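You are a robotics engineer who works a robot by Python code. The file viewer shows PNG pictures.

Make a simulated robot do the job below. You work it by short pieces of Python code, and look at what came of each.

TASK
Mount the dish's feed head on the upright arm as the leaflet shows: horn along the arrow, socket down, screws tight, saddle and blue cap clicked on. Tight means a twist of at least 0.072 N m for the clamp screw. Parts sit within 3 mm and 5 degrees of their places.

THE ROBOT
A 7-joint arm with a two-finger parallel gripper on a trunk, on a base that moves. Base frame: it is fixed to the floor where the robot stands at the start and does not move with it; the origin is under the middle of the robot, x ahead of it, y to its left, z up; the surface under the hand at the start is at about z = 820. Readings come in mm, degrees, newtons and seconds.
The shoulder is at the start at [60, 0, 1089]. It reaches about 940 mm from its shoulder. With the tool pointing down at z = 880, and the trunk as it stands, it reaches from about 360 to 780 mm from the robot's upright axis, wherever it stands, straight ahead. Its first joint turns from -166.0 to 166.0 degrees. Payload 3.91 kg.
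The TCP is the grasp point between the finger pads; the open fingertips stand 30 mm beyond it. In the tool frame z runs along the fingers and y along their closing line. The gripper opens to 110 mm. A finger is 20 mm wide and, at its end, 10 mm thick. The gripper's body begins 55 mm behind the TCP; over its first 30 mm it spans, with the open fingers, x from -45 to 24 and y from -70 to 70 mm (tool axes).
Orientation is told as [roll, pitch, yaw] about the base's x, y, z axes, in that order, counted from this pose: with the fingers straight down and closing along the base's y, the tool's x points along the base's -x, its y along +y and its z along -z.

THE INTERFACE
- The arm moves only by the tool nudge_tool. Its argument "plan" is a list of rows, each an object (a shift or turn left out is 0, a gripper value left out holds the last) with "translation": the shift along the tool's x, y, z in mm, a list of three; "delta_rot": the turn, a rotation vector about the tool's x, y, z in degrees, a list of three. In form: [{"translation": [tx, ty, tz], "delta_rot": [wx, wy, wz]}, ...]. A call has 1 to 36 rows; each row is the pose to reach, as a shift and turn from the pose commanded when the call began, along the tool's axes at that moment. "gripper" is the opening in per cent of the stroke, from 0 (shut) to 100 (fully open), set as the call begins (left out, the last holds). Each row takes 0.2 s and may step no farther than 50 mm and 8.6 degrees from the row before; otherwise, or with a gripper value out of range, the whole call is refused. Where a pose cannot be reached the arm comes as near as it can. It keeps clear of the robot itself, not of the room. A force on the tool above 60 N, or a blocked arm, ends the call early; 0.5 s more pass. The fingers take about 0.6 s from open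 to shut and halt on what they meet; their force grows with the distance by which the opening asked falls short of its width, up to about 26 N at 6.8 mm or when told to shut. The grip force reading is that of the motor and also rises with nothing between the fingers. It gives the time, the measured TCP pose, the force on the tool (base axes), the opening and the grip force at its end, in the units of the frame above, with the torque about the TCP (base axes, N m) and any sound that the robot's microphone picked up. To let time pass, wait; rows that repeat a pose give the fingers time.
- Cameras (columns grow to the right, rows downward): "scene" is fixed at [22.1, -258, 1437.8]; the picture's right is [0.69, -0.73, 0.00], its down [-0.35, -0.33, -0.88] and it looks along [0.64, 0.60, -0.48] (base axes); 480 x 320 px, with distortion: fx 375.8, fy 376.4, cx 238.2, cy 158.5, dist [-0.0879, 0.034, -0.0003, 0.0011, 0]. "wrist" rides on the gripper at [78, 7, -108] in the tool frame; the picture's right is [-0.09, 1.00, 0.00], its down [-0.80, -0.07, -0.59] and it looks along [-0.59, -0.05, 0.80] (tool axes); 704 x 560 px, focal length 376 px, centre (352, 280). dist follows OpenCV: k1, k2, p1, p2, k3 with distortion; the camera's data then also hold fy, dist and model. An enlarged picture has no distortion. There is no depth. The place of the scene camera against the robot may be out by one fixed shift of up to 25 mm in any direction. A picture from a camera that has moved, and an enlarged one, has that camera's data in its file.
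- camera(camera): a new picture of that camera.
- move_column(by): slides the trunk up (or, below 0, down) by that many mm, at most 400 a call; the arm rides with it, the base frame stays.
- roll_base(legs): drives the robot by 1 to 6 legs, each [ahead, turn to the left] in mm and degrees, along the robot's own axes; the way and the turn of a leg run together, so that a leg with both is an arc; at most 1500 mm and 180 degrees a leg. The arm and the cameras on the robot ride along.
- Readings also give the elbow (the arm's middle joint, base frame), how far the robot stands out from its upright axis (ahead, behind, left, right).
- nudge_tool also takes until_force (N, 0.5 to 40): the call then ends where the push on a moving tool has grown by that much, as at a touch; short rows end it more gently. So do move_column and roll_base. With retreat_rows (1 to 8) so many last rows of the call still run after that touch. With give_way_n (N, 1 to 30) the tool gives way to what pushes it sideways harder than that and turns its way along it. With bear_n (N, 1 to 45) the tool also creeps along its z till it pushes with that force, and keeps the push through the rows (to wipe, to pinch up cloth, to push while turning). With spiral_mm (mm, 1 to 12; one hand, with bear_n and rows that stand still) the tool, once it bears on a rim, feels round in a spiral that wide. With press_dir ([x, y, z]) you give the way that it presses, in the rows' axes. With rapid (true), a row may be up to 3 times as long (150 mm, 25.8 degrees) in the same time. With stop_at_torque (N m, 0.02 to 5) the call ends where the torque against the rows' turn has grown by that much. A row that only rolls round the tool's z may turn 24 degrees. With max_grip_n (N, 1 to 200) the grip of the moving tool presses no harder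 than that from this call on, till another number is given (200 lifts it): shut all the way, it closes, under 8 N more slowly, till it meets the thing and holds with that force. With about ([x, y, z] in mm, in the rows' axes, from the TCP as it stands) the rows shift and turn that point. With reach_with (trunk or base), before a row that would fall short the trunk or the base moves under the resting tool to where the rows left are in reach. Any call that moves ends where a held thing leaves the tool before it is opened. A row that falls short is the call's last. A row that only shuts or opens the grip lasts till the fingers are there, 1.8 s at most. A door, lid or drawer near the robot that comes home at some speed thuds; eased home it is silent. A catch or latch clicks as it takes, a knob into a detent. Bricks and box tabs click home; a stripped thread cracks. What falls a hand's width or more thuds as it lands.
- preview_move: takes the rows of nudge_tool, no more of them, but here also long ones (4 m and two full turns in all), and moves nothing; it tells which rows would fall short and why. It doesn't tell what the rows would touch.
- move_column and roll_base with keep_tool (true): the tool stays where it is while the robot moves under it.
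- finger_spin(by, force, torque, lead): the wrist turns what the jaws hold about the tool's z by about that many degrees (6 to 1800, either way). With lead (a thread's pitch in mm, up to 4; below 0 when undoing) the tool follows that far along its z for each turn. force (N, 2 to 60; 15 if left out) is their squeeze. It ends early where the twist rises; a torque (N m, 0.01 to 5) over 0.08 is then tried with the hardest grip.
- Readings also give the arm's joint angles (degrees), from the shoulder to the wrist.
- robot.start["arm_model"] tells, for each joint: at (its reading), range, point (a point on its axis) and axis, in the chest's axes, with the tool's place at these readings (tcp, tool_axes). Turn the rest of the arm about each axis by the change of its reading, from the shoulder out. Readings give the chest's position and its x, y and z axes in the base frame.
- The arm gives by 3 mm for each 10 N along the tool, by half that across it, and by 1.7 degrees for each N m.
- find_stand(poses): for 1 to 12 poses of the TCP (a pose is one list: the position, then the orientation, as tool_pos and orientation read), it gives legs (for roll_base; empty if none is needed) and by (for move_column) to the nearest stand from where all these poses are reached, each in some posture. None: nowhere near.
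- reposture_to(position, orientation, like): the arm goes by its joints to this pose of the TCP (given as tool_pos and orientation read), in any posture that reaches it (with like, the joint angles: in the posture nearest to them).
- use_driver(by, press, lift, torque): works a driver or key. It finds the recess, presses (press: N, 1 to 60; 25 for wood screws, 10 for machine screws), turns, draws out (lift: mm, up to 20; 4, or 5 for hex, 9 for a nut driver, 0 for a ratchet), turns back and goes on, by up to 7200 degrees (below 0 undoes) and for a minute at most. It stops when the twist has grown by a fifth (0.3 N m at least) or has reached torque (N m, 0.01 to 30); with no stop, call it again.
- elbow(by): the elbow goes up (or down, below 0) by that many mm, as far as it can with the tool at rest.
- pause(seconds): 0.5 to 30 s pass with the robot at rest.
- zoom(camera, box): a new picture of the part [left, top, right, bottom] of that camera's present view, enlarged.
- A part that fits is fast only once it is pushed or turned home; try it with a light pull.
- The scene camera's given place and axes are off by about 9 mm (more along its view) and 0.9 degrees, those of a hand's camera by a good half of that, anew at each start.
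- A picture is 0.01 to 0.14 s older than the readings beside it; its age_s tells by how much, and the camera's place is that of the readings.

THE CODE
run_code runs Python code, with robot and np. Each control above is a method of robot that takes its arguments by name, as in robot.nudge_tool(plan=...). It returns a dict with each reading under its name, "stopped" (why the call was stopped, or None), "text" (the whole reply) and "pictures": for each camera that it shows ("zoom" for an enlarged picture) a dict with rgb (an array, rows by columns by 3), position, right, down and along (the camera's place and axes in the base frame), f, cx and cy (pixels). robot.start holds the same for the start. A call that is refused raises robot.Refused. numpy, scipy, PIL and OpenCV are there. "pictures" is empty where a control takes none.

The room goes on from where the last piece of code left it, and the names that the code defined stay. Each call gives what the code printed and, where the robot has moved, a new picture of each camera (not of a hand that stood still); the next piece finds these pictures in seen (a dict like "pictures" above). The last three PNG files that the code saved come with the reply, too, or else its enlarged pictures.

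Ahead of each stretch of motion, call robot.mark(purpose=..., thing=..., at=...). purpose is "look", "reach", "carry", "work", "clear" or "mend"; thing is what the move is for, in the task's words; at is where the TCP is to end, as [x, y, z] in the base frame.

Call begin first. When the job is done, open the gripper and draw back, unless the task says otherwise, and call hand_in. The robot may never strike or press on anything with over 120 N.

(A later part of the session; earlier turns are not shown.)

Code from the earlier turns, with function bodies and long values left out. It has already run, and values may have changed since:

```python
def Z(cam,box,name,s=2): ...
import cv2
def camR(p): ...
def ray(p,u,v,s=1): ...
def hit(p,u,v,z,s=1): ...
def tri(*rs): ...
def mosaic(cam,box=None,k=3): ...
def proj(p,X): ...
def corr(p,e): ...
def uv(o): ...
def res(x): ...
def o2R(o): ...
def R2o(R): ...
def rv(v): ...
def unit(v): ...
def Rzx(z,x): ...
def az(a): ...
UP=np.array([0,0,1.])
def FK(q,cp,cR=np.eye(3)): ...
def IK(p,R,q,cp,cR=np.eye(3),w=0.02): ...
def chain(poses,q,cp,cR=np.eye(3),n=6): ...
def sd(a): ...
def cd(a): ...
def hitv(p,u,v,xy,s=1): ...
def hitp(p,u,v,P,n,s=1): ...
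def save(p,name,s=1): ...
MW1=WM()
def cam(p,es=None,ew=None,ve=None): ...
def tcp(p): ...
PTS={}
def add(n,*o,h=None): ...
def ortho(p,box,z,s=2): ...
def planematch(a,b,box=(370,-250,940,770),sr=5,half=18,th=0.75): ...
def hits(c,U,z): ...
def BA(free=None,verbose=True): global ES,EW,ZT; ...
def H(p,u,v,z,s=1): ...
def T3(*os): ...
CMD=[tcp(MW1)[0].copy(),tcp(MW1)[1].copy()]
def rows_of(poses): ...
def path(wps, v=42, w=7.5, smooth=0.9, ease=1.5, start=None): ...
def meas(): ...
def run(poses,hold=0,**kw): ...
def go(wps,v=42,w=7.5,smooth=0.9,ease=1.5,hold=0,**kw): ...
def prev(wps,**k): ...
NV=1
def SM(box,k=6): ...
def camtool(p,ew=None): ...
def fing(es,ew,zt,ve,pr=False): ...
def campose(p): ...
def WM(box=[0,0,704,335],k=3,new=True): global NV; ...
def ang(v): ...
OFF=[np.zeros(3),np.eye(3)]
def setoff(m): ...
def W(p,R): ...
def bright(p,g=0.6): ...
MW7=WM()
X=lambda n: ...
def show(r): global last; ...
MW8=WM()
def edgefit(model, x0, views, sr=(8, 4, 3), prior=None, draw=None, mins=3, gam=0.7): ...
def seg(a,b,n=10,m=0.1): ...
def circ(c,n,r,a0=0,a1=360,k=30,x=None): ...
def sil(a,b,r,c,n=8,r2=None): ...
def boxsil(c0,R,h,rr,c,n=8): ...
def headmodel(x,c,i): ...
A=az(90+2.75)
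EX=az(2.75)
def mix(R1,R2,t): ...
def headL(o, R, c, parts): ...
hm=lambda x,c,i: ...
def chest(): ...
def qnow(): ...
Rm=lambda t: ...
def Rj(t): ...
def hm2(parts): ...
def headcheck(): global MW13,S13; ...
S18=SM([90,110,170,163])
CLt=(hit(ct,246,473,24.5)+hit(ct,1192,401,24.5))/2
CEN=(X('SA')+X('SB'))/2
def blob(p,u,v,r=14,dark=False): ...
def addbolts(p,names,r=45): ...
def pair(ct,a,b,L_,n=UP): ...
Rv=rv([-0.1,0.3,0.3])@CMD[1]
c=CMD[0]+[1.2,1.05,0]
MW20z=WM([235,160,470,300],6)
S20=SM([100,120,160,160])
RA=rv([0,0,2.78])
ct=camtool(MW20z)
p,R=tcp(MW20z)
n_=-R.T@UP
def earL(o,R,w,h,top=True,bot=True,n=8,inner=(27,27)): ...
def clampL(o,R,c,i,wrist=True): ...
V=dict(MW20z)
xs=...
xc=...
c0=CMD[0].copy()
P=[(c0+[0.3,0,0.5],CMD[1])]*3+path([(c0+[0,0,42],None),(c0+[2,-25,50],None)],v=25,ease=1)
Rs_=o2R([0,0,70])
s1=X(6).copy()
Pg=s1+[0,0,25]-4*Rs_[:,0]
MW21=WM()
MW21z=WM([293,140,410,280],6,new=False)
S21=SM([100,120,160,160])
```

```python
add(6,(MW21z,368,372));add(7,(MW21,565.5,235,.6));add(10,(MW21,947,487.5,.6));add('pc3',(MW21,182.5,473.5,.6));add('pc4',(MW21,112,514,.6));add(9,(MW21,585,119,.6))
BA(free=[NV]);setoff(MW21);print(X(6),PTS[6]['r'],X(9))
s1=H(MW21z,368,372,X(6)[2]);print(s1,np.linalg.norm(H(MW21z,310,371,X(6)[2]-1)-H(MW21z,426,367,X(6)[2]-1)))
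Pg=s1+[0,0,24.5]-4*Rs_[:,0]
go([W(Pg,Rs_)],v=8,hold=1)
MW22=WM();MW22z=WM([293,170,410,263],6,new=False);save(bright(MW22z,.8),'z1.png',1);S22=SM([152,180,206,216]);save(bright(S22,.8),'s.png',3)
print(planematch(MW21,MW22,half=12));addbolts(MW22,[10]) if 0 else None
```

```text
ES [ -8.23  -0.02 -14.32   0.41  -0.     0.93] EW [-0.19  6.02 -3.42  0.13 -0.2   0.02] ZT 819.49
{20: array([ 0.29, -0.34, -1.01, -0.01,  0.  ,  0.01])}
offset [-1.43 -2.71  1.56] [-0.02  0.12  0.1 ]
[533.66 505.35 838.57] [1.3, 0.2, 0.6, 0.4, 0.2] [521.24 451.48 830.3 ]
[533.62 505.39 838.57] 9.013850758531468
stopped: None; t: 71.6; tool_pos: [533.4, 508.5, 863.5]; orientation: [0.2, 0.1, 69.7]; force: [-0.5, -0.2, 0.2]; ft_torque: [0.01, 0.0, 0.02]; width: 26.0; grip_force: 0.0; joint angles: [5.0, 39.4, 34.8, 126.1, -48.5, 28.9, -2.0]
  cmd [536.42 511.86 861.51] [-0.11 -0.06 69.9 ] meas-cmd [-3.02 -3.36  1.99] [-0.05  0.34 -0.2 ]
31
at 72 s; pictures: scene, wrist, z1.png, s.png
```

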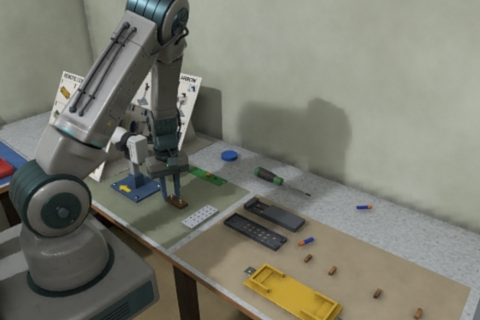

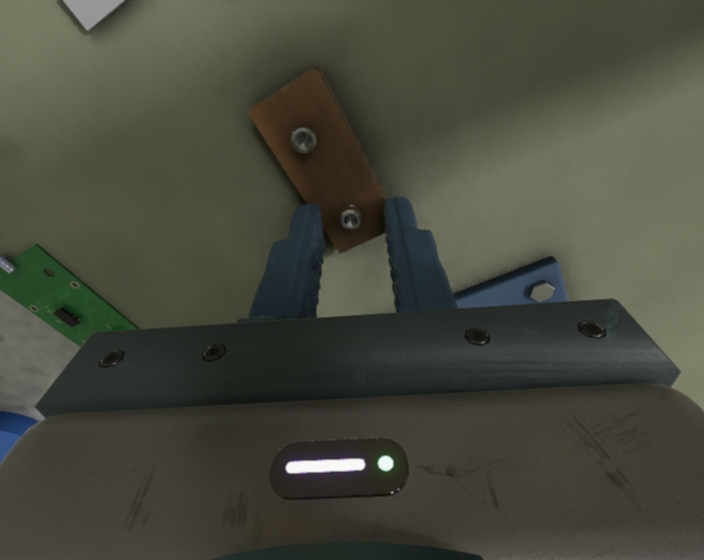

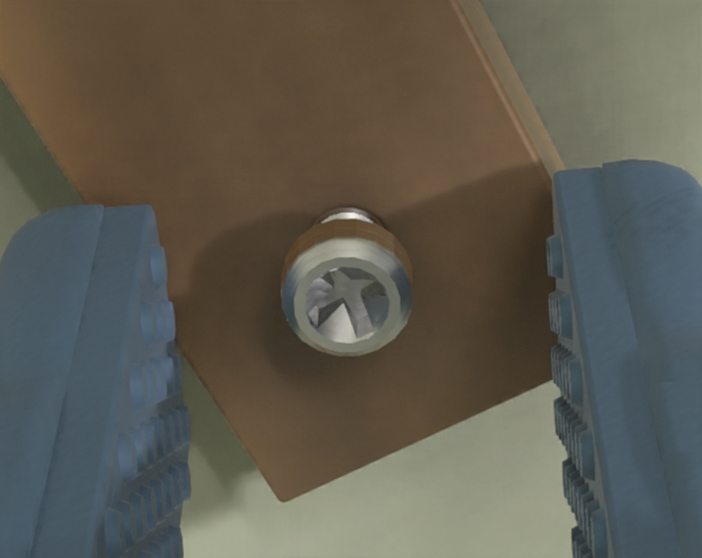

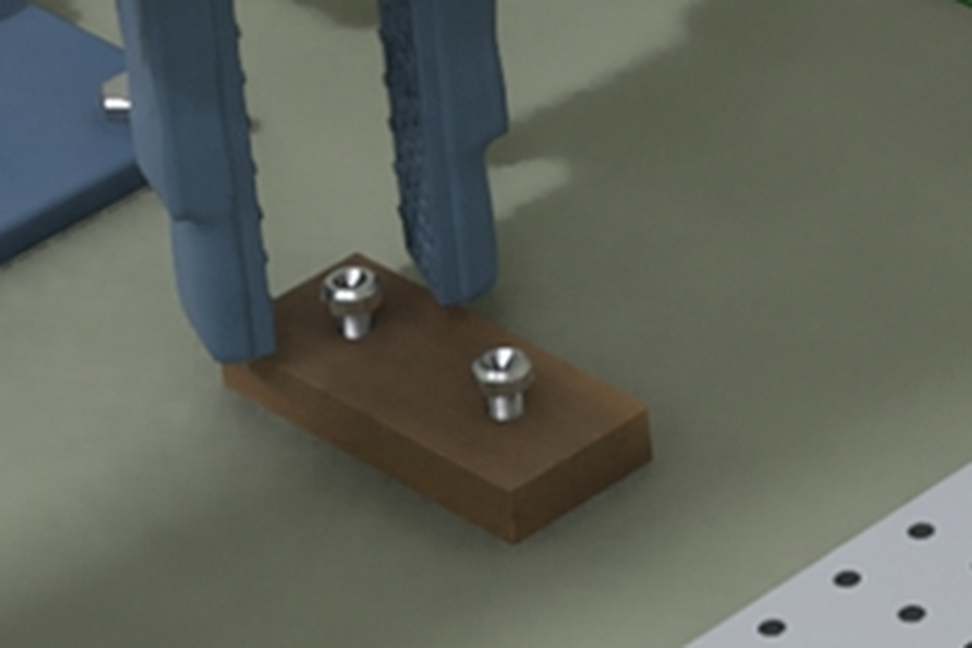

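```python
add(6,(MW22z,347,303));BA(free=[NV],verbose=False);p,R=tcp(MW22);st=R.T@(H(MW22z,347,303,X(6)[2])-p);print(p,st)
run([(CMD[0]+CMD[1][:,1]*st[1],CMD[1])],gripper=0,hold=3)
z=WM([293,170,410,263],6);save(bright(z,.7),'z1.png',1);MW23z=z
```

```text
[534.24 509.   863.45] [ 3.54 -0.8  24.88]
stopped: None; t: 72.7; tool_pos: [533.8, 508.2, 863.5]; orientation: [0.3, 0.1, 69.7]; force: [-1.2, 1.3, 2.7]; mean force: [-0.66, 1.0, 3.03]; ft_torque: [-0.01, 0.06, -0.01]; width: 7.7; grip_force: 25.7; joint angles: [5.1, 39.5, 34.9, 126.0, -48.4, 29.0, -2.3]
  cmd [537.17 511.58 861.51] [-0.11 -0.06 69.9 ] meas-cmd [-3.37 -3.38  1.99] [-0.01  0.44 -0.2 ]
at 73 s; pictures: scene, wrist, z1.png
```

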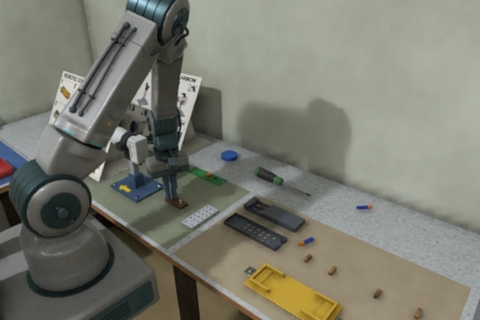

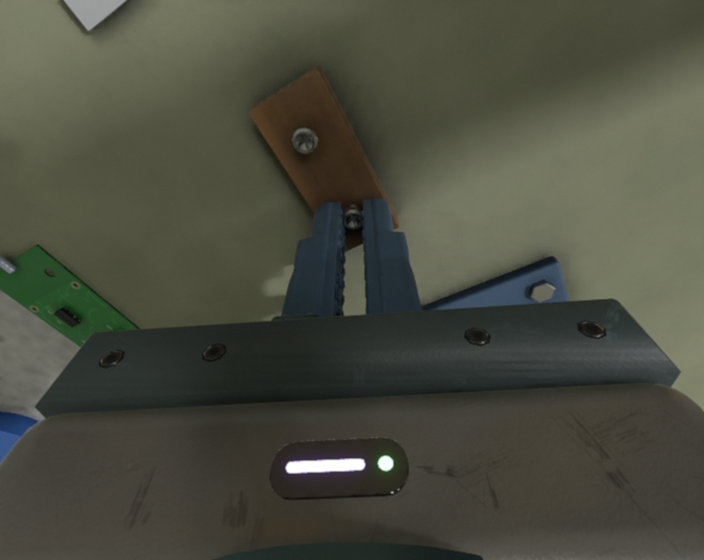

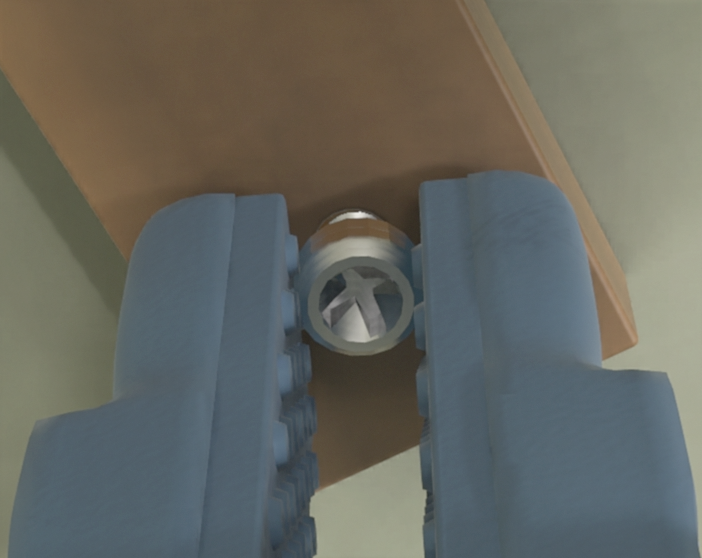

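```python
HB=CEN+33*EX+[0,0,8];HA=CEN-33*EX+[0,0,8]
robot.mark(purpose='carry',thing='first clamp screw',at=[float(HB[0]+4),float(HB[1]),1021])
go([(CMD[0]+[0,0,25],None)],v=8,hold=0,max_grip_n=15)
MW24z=WM([293,170,410,263],6);save(bright(MW24z,.7),'z1.png',1);S24=SM([148,172,202,208]);save(bright(S24,.8),'s.png',3)
```

```text
stopped: None; t: 74.0; tool_pos: [533.7, 510.4, 889.0]; orientation: [0.2, 0.0, 69.7]; force: [-0.6, 0.6, 0.2]; ft_torque: [0.02, -0.02, 0.0]; width: 8.1; grip_force: 16.0; joint angles: [7.8, 36.9, 38.5, 125.8, -44.5, 32.0, -5.5]
  cmd [537.17 511.58 886.51] [-0.11 -0.06 69.9 ] meas-cmd [-3.47 -1.18  2.49] [ 0.05  0.31 -0.2 ]
at 74 s; pictures: scene, wrist, z1.png, s.png
```

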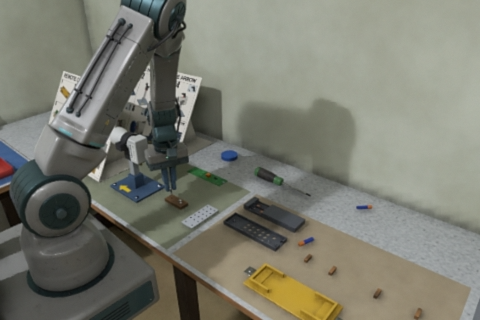

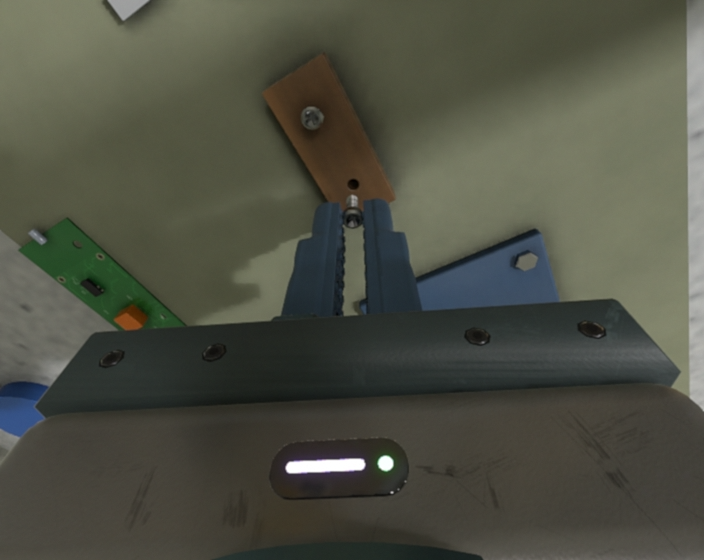

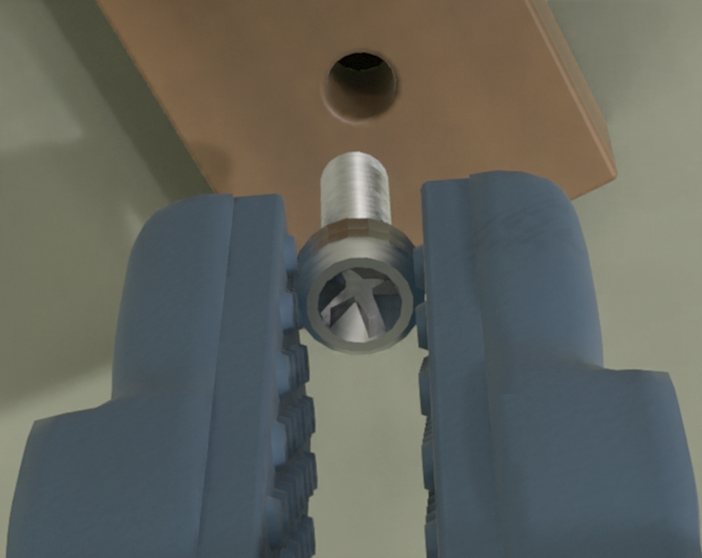

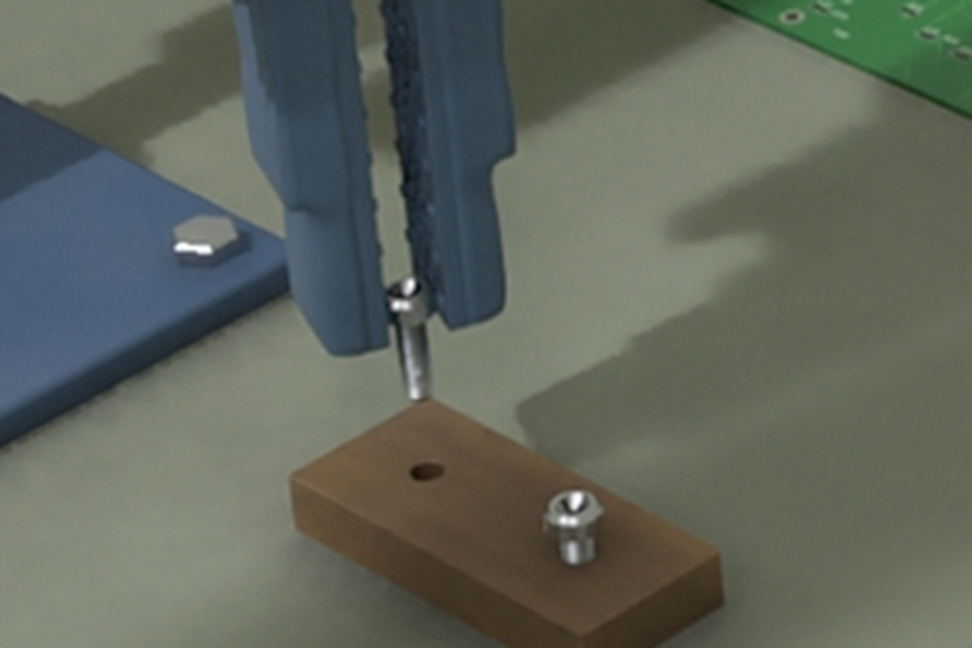

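```python
MW24=WM(new=False);print(planematch(MW21,MW24,half=12));addbolts(MW24,[10],r=50);BA(free=[NV],verbose=False);p,R=tcp(MW24)
a=T3((MW24z,360,303),(S24,406,286,3));b=T3((MW24z,355,181),(S24,417,394,3));print(a,b)
sh,stp=R.T@(a[0]-p),R.T@(b[0]-p);print(sh,stp,np.linalg.norm(sh-stp),np.degrees(unit(stp-sh)))
def screwL(top,d,c,wrist,Ls=19.5):
    if wrist:
        xx=c['position']-top
        return [circ(top,d,3.65,k=24)]+sil(top+d*13,top+d*Ls,2.5,c,5)+[circ(top+d*Ls,d,2.5,-60,60,8,xx),circ(top+d*3.5,d,4.5,-50,50,8,xx)]
    return sil(top+d*8,top+d*(Ls-1),2.5,c,8)+[circ(top+d*Ls,d,2.5,-50,50,5,c['position']-top),circ(top,d,3.65,140,220,5,c['position']-top)]
x=edgefit(lambda x,c,i:screwL(p+R@x[:3],R@unit([x[3]/57.3,x[4]/57.3,1]),c,i==0,x[5]),np.r_[sh,np.degrees(unit(stp-sh))[:2],19.5],[MW24z,S24],sr=(4,2,2),prior=[2,2,2,5,5,1],draw='z1.png')
```

```text
50
(array([534.51, 506.44, 864.5 ]), [0.07, 0.07]) (array([534.83, 506.97, 843.56]), [0.16, 0.16])
[ 4.3   0.1  23.31] [ 3.65 -0.12 44.24] 20.9437481938148 [-1.76 -0.6  57.27]
fit [ 3.58  0.06 24.39  2.19 -1.11 18.41] median px 0.25 n [44, 23]
at 74 s; pictures: z1.png
```

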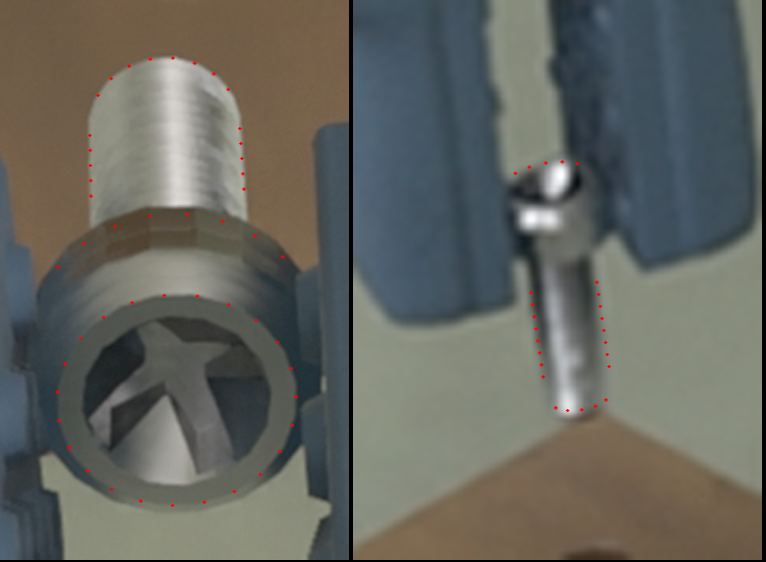

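```python
STt=np.array([3.6,-0.15,44.2]);Rn=o2R([0,0,2.8])
OFF[0]=np.array([0,0,1.]);OFF[1]=np.eye(3)
Ph=HB+[0,0,5]-Rn@STt
go([(CMD[0]+[4,5,90],mix(CMD[1],Rn,.2)),W(Ph+[3,-55,35],Rn),W(Ph+[0,0,22],Rn),W(Ph,Rn)],v=30,ease=2.5,hold=1)
def locate(m,refs,bolts=()):
    for r_ in refs: planematch(r_,m,half=14)
    addbolts(m,bolts);BA(free=[m['view']]);print(tcp(m)[0],R2o(tcp(m)[1]))
MW25=WM();MW25z=WM([293,150,410,243],6,new=False);save(bright(MW25,.7),'mw.png',.6);save(bright(MW25z,.6),'z1.png',1.5);S25=SM([115,112,169,148]);save(bright(S25,.7),'s.png',3)
```

```text
stopped: None; t: 77.7; tool_pos: [542.2, 647.1, 1033.5]; orientation: [0.1, 0.1, 2.7]; force: [-0.4, -0.9, 0.2]; ft_torque: [0.01, -0.01, 0.0]; width: 8.1; grip_force: 16.4; joint angles: [-8.5, 27.2, 39.3, 105.9, -20.8, 54.3, 54.0]
  cmd [ 543.34  647.67 1034.22] [0.  0.  2.8] meas-cmd [-1.14 -0.57 -0.72] [ 0.1  0.1 -0.1]
at 78 s; pictures: scene, wrist, mw.png, z1.png, s.png
```

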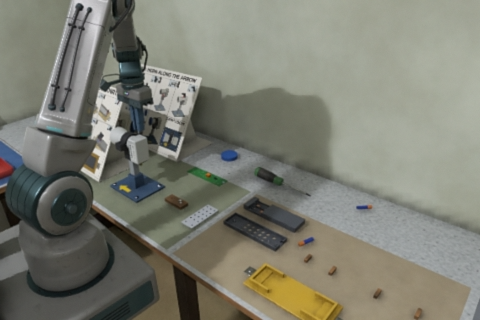

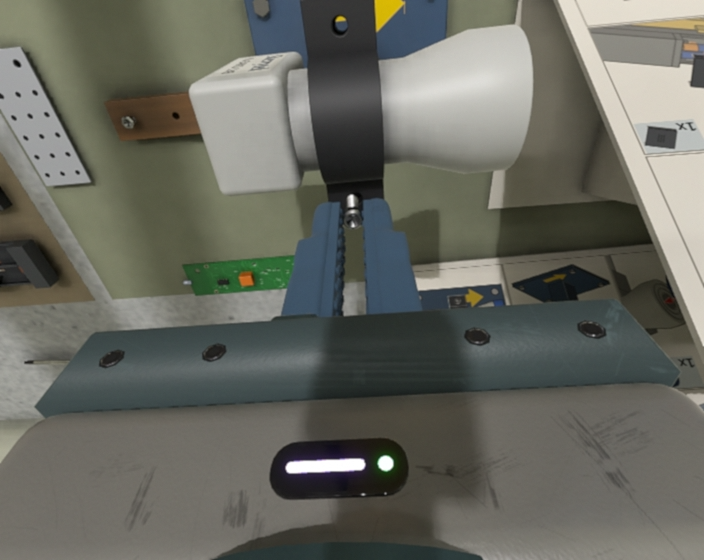

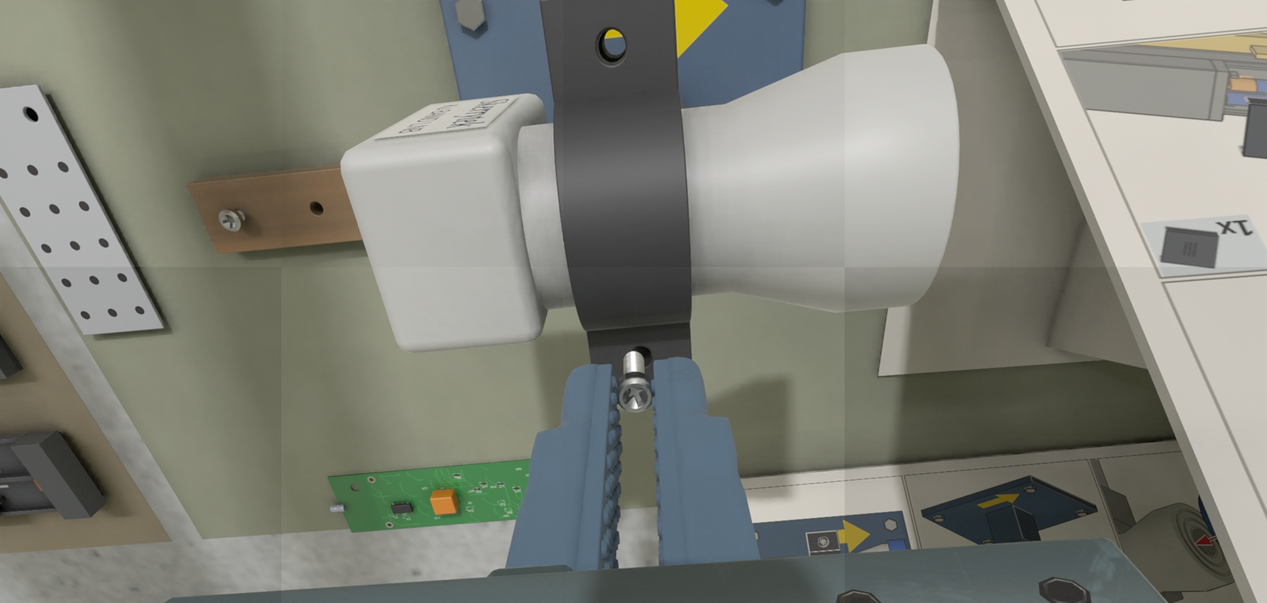

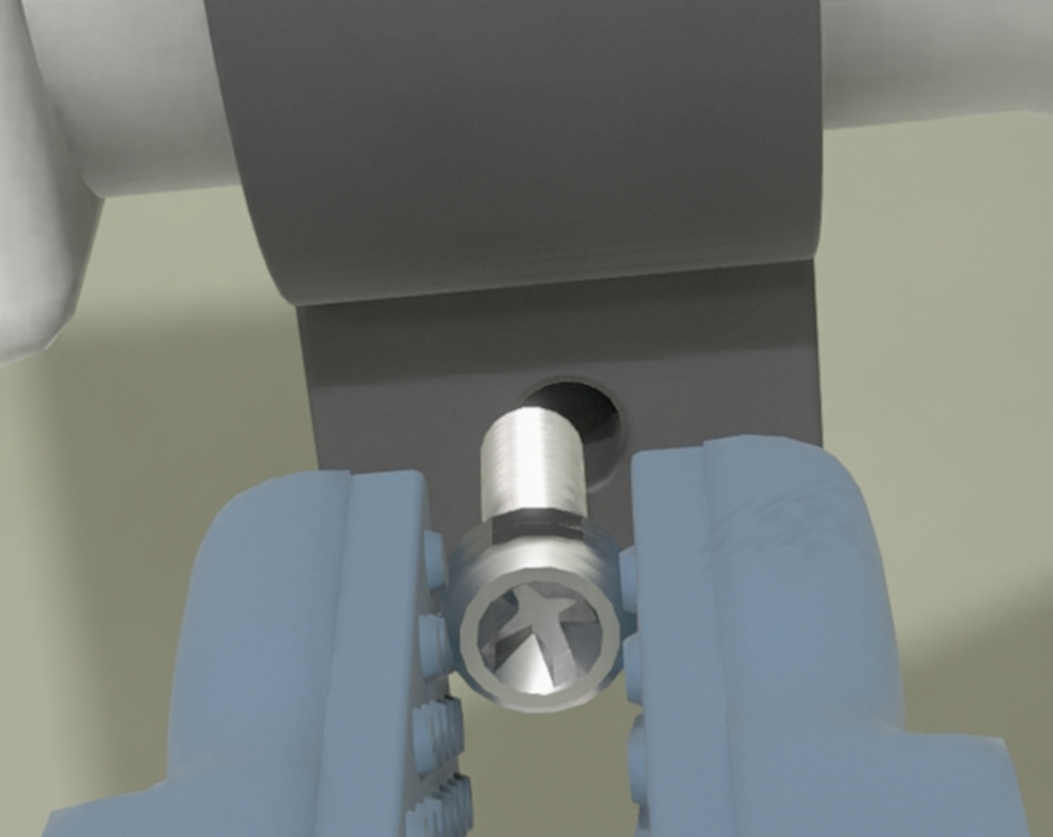

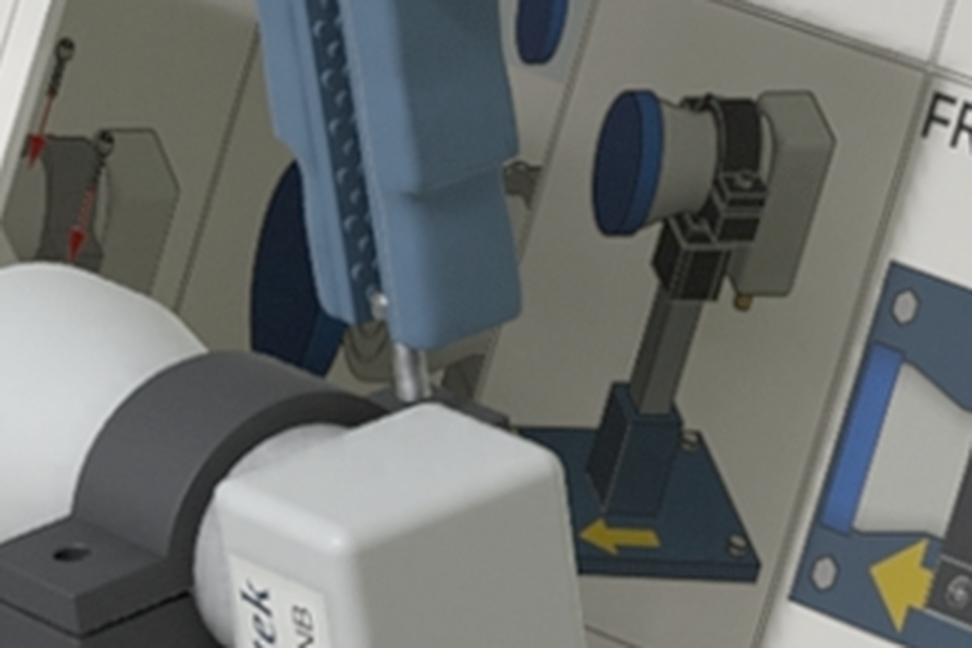

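```python
add(4,(MW25,31,114,.6));add('k1',(MW25,140,310,.6));add('k2',(MW25,84.5,315,.6));add(7,(MW25,229,221.5,.6));add('pc3',(MW25,371.5,479.5,.6));add('pc4',(MW25,389,524.5,.6));add('lf',(MW25,878,376,.6));add('gm',(MW25,203,539,.6))
add('KA',(MW25,611.5,46.5,.6),(S25,70,553,3))
locate(MW25,[MW1,MW7,MW8]);print(X('KA'),PTS['KA']['r'],HA)
p,R=tcp(MW25);ha=H(MW25,611.5,46.5,HA[2],.6);hb=H(MW25z,567,436,HB[2],1.5);print(ha,hb,HB,np.linalg.norm(ha-hb))
tip=p+R@STt;print(tip,T3((MW25z,533,451,1.5),(S25,413,396,3)),hb-tip)
```

```text
(1, 24) 76 median 0.27; (6, 24) 52 median 0.26; (7, 24) 29 median 0.2; 
ES [ -8.23  -0.02 -14.32   0.41  -0.     0.93] EW [-0.19  6.02 -3.42  0.13 -0.2   0.02] ZT 819.49
{24: array([ 0.77, -0.3 , -1.46, -0.1 , -0.06,  0.02])}
[ 543.2   646.23 1033.68] [-0.02  0.05  2.72]
[474.04 644.15 986.13] [0.1, 0.2] [473.83 644.18 986.02]
[474.07 644.13 986.02] [540.23 647.47 986.02] [539.75 647.35 986.02] 66.24240824388299
[539.57 645.89 989.49] (array([539.  , 645.79, 990.39]), [0.0, 0.0]) [ 0.65  1.58 -3.47]
at 78 s; pictures: none, as the robot has not moved
```

```python
HA,HB=ha,hb
c=CMD[0].copy();run([(c+[0.5,1.1,-0.8],CMD[1]),(c+[0.8,1.6,-2.2],CMD[1])],hold=1)
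def screwcheck(ref,hole,sbox):
    global Mq,Mqz,Sq
    Mq=WM();Mqz=WM([293,150,410,243],6,new=False);Sq=SM(sbox)
    planematch(ref,Mq,half=14);BA(free=[NV],verbose=False);p,R=tcp(Mq);print('hole-tip',hole-(p+R@STt))
    im=cv2.resize(bright(Mqz,.6),None,fx=1.5,fy=1.5,interpolation=cv2.INTER_CUBIC)
    for u in proj(cam(Mqz),circ(hole,UP,3.0)): cv2.circle(im,tuple((((u+.5)*1.5-.5)*16).astype(int)),16,(255,0,0),-1,cv2.LINE_AA,4)
    save(im,'z1.png');save(bright(Sq,.7),'s.png',3)
screwcheck(MW25,HB,[115,112,169,148])
```

```text
stopped: None; t: 78.4; tool_pos: [542.8, 648.7, 1032.3]; orientation: [0.1, 0.0, 2.7]; force: [-0.2, 0.1, 0.0]; ft_torque: [0.02, -0.01, -0.01]; width: 8.1; grip_force: 15.8; joint angles: [-8.8, 27.4, 39.2, 105.8, -20.9, 54.3, 54.3]
  cmd [ 544.14  649.27 1032.02] [0.  0.  2.8] meas-cmd [-1.34 -0.57  0.28] [ 0.1  0.  -0.1]
hole-tip [ 1.18 -0.14 -2.1 ]
at 78 s; pictures: scene, wrist, z1.png, s.png
```

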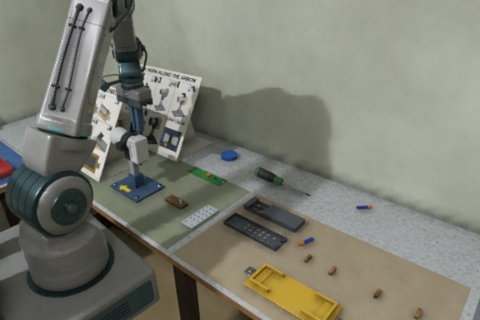

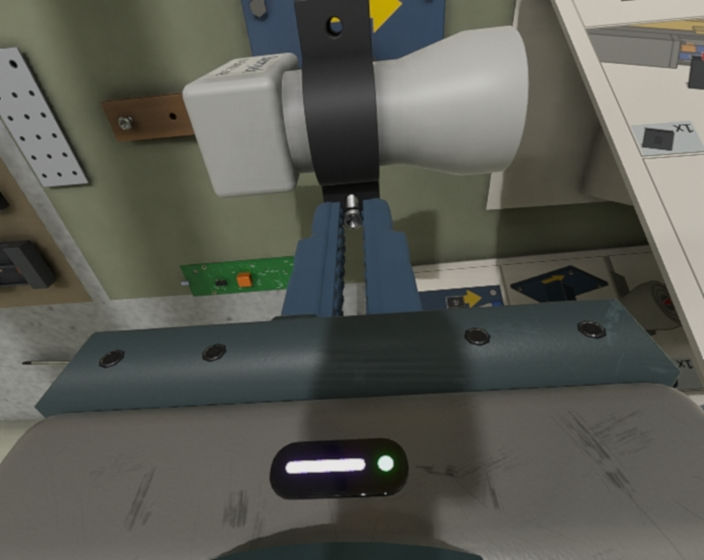

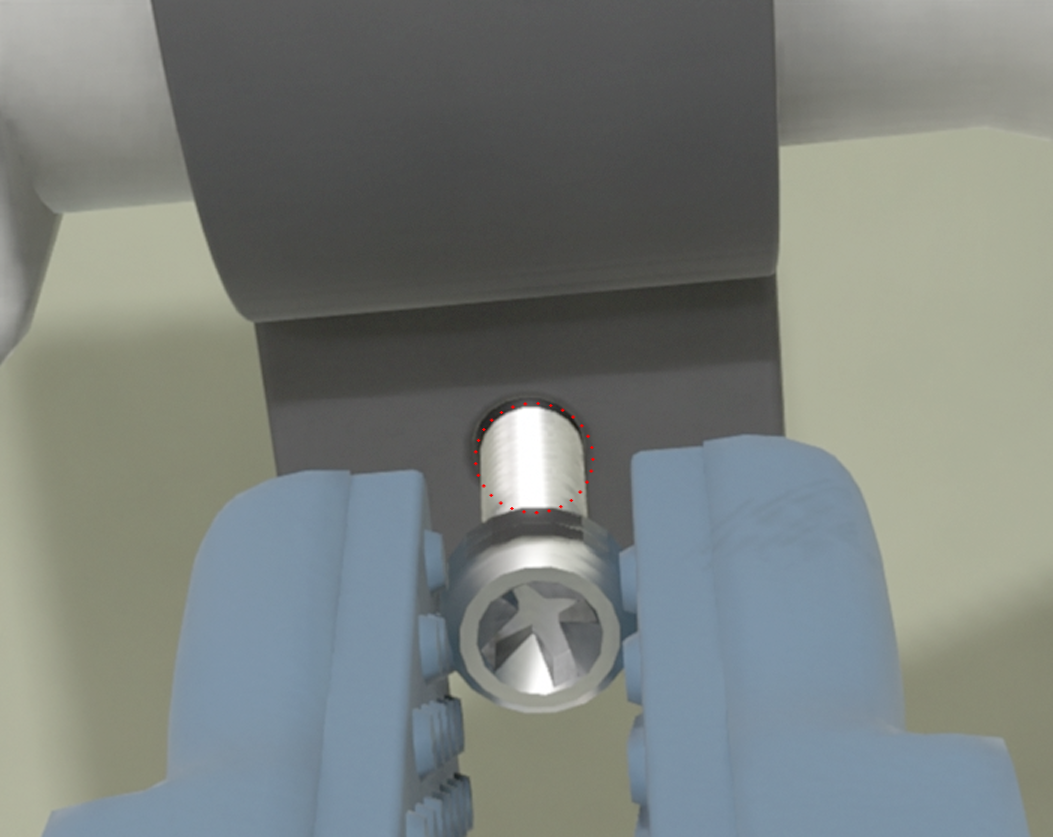

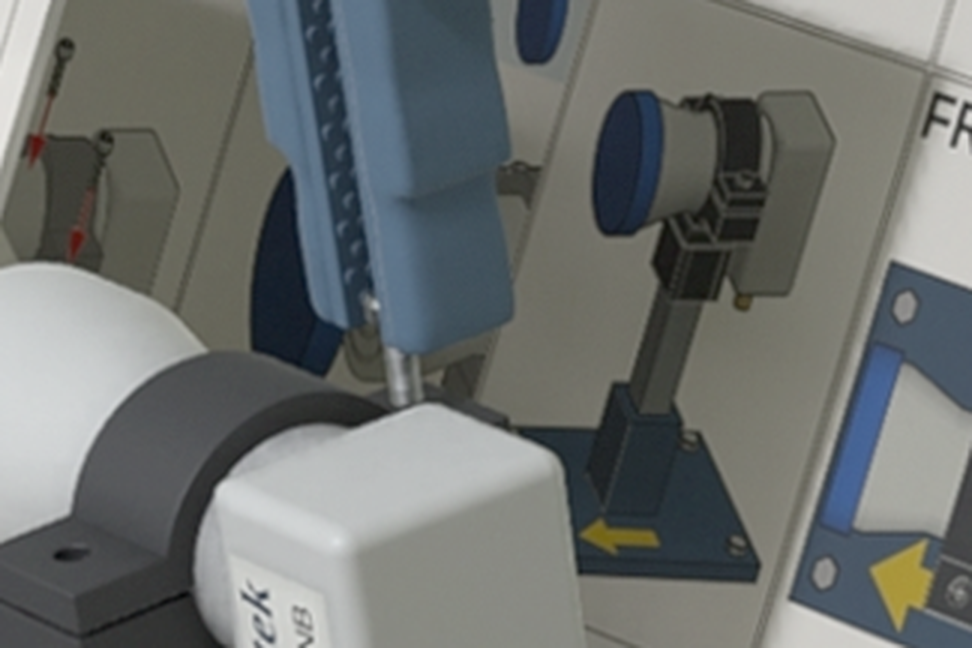

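```python
c=CMD[0].copy();run([(c+[1.1,-0.25,-0.8],CMD[1]),(c+[1.25,-0.25,-1.9],CMD[1])],hold=1)
screwcheck(MW25,HB,[115,112,169,148])
```

```text
stopped: None; t: 79.1; tool_pos: [542.8, 647.0, 1030.3]; orientation: [0.1, 0.0, 2.7]; force: [-0.3, -0.3, 0.0]; ft_torque: [-0.02, 0.01, 0.01]; width: 8.1; grip_force: 16.7; joint angles: [-8.8, 27.6, 39.0, 105.8, -21.1, 54.0, 54.2]
  cmd [ 545.39  649.02 1030.12] [0.  0.  2.8] meas-cmd [-2.59 -2.02  0.18] [ 0.1  0.  -0.1]
hole-tip [-0.58  0.82  0.17]
at 80 s; pictures: scene, wrist, z1.png, s.png
```

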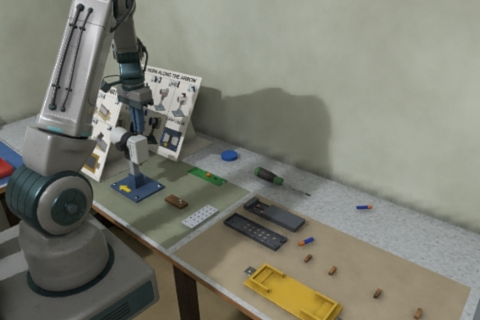

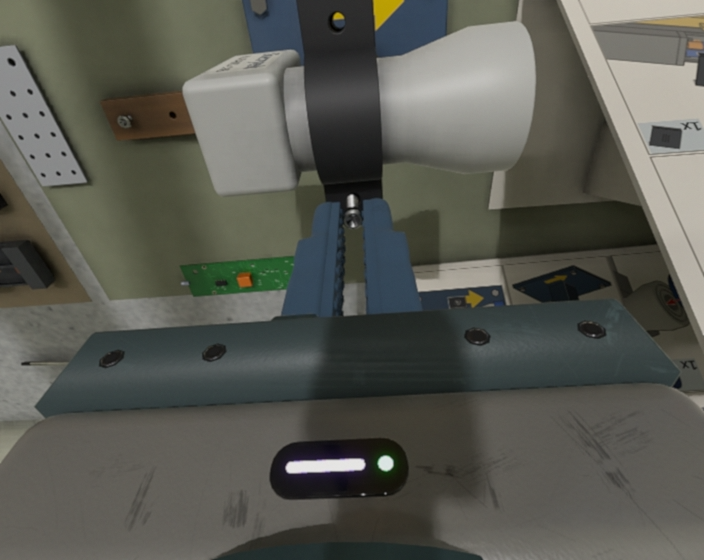

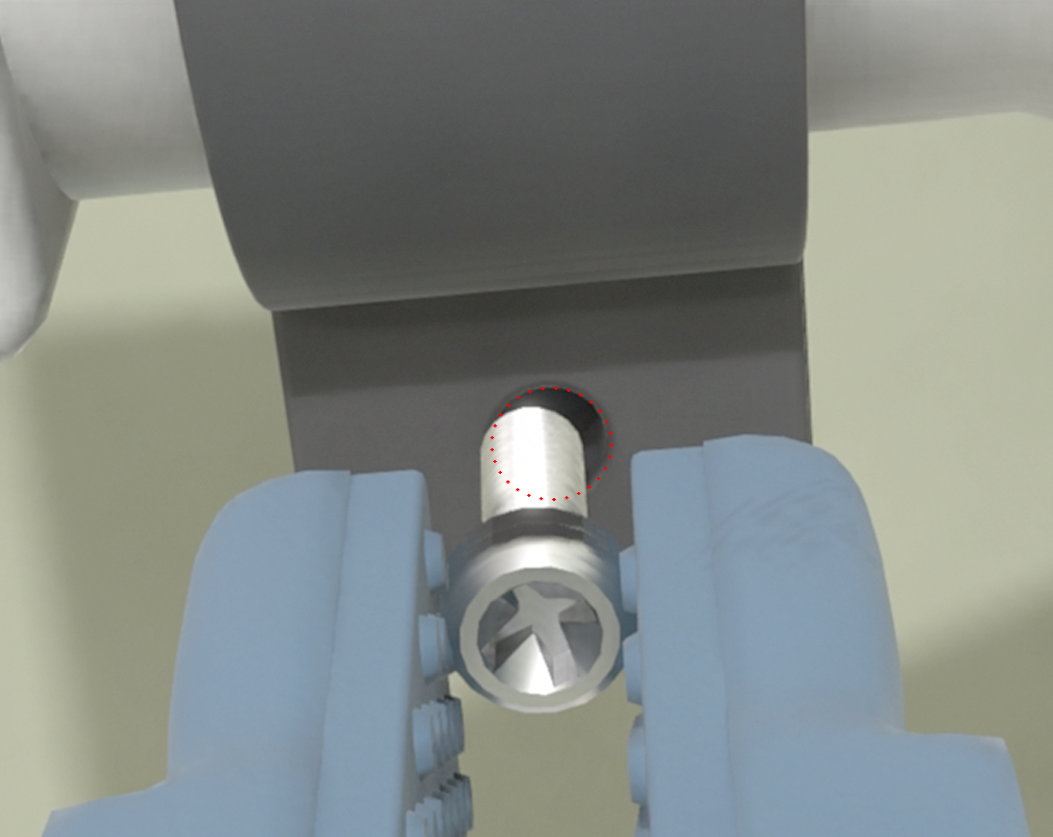

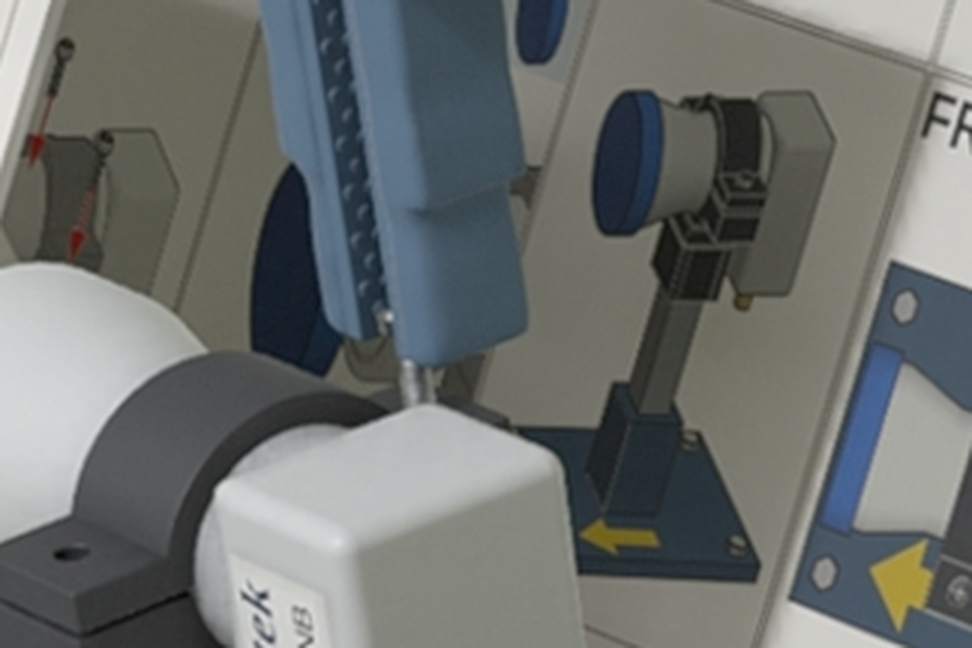

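```python
c=CMD[0].copy();run([(c+[-0.2,0.25,0],CMD[1]),(c+[-0.4,0.55,-0.1],CMD[1])],hold=1)
screwcheck(MW25,HB,[115,112,169,148])
```

```text
stopped: None; t: 80.6; tool_pos: [542.7, 647.0, 1030.3]; orientation: [0.1, 0.0, 2.7]; force: [-0.5, -0.8, 0.2]; ft_torque: [0.01, 0.03, -0.02]; width: 8.1; grip_force: 16.2; joint angles: [-8.8, 27.6, 39.0, 105.8, -21.1, 54.0, 54.2]
  cmd [ 544.99  649.57 1030.02] [0.  0.  2.8] meas-cmd [-2.29 -2.57  0.28] [ 0.1  0.  -0.1]
hole-tip [-0.55  0.81 -0.03]
at 81 s; pictures: scene, wrist, z1.png, s.png
```

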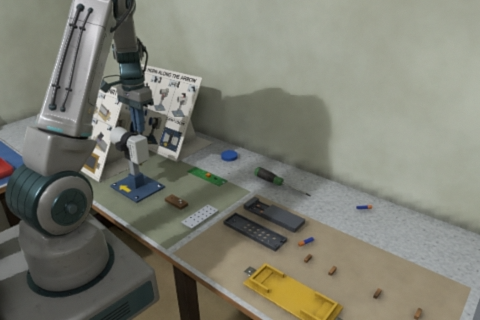

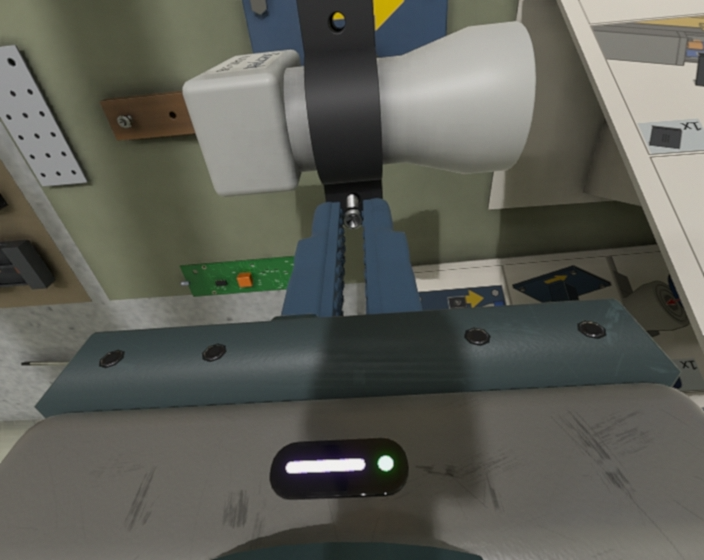

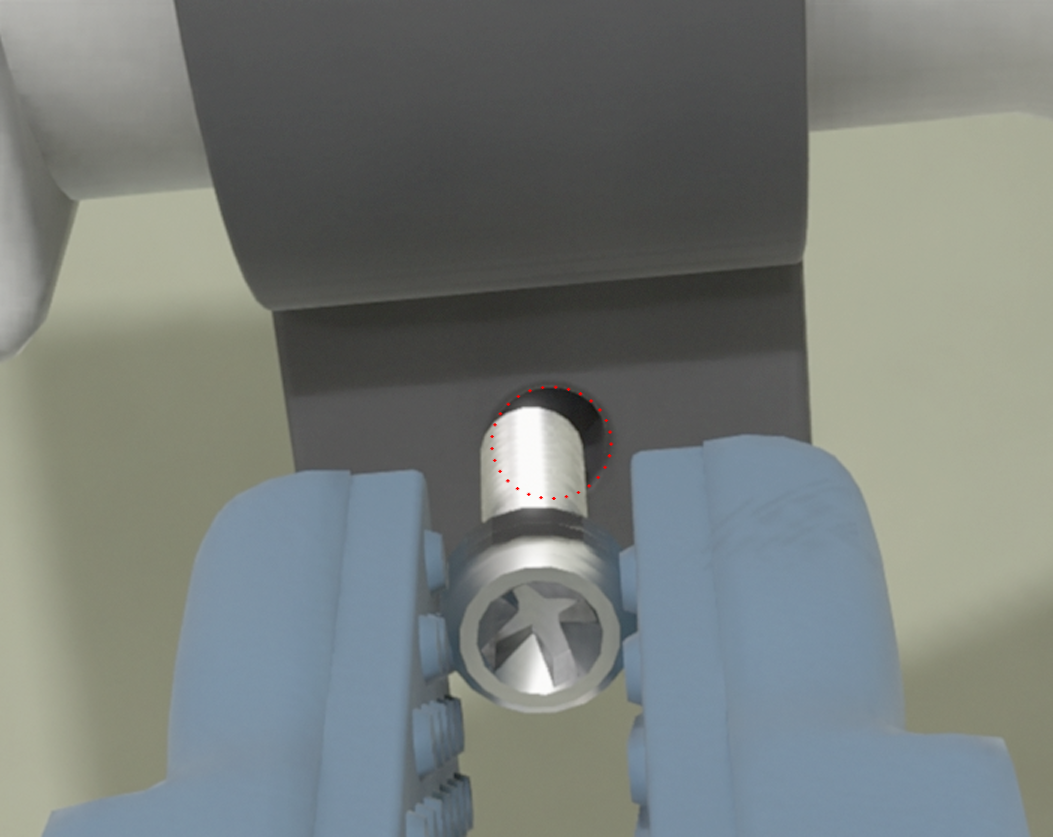

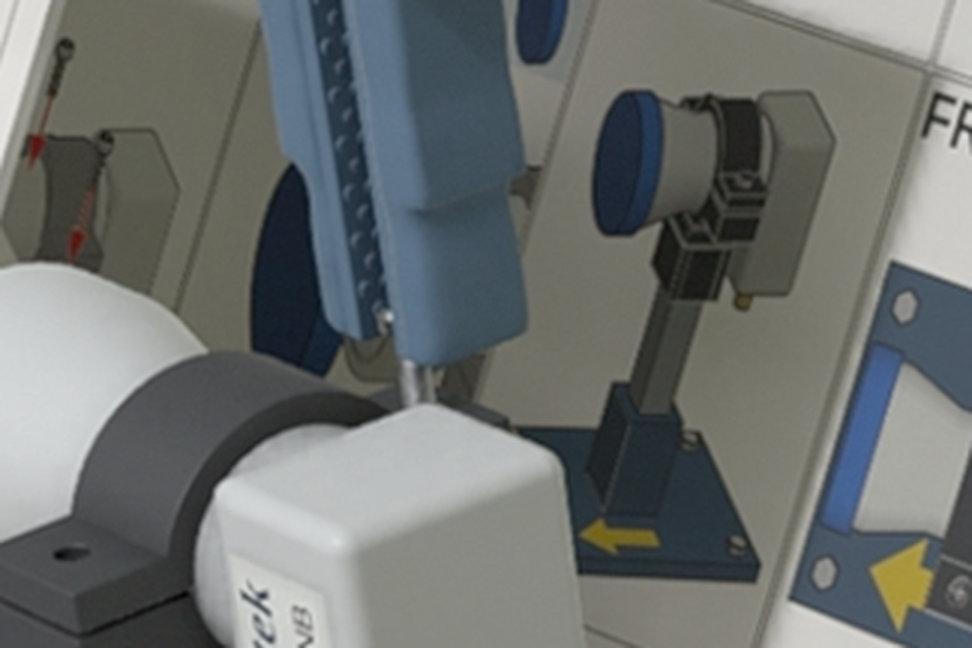

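```python
c=CMD[0].copy();run([(c+[-0.35,0.55,-0.1],CMD[1]),(c+[-0.35,0.6,-1.0],CMD[1])],hold=1)
screwcheck(MW25,HB,[115,112,169,148])
```

```text
stopped: None; t: 81.3; tool_pos: [543.1, 649.0, 1029.9]; orientation: [0.1, 0.0, 2.8]; force: [-0.2, 0.1, -0.6]; ft_torque: [0.02, -0.04, 0.01]; width: 8.1; grip_force: 16.4; joint angles: [-9.1, 27.8, 38.9, 105.7, -21.2, 54.0, 54.5]
  cmd [ 544.64  650.17 1029.02] [0.  0.  2.8] meas-cmd [-1.54 -1.17  0.88] [ 0.1  0.  -0. ]
hole-tip [-0.43 -0.9   1.33]
at 82 s; pictures: scene, wrist, z1.png, s.png
```

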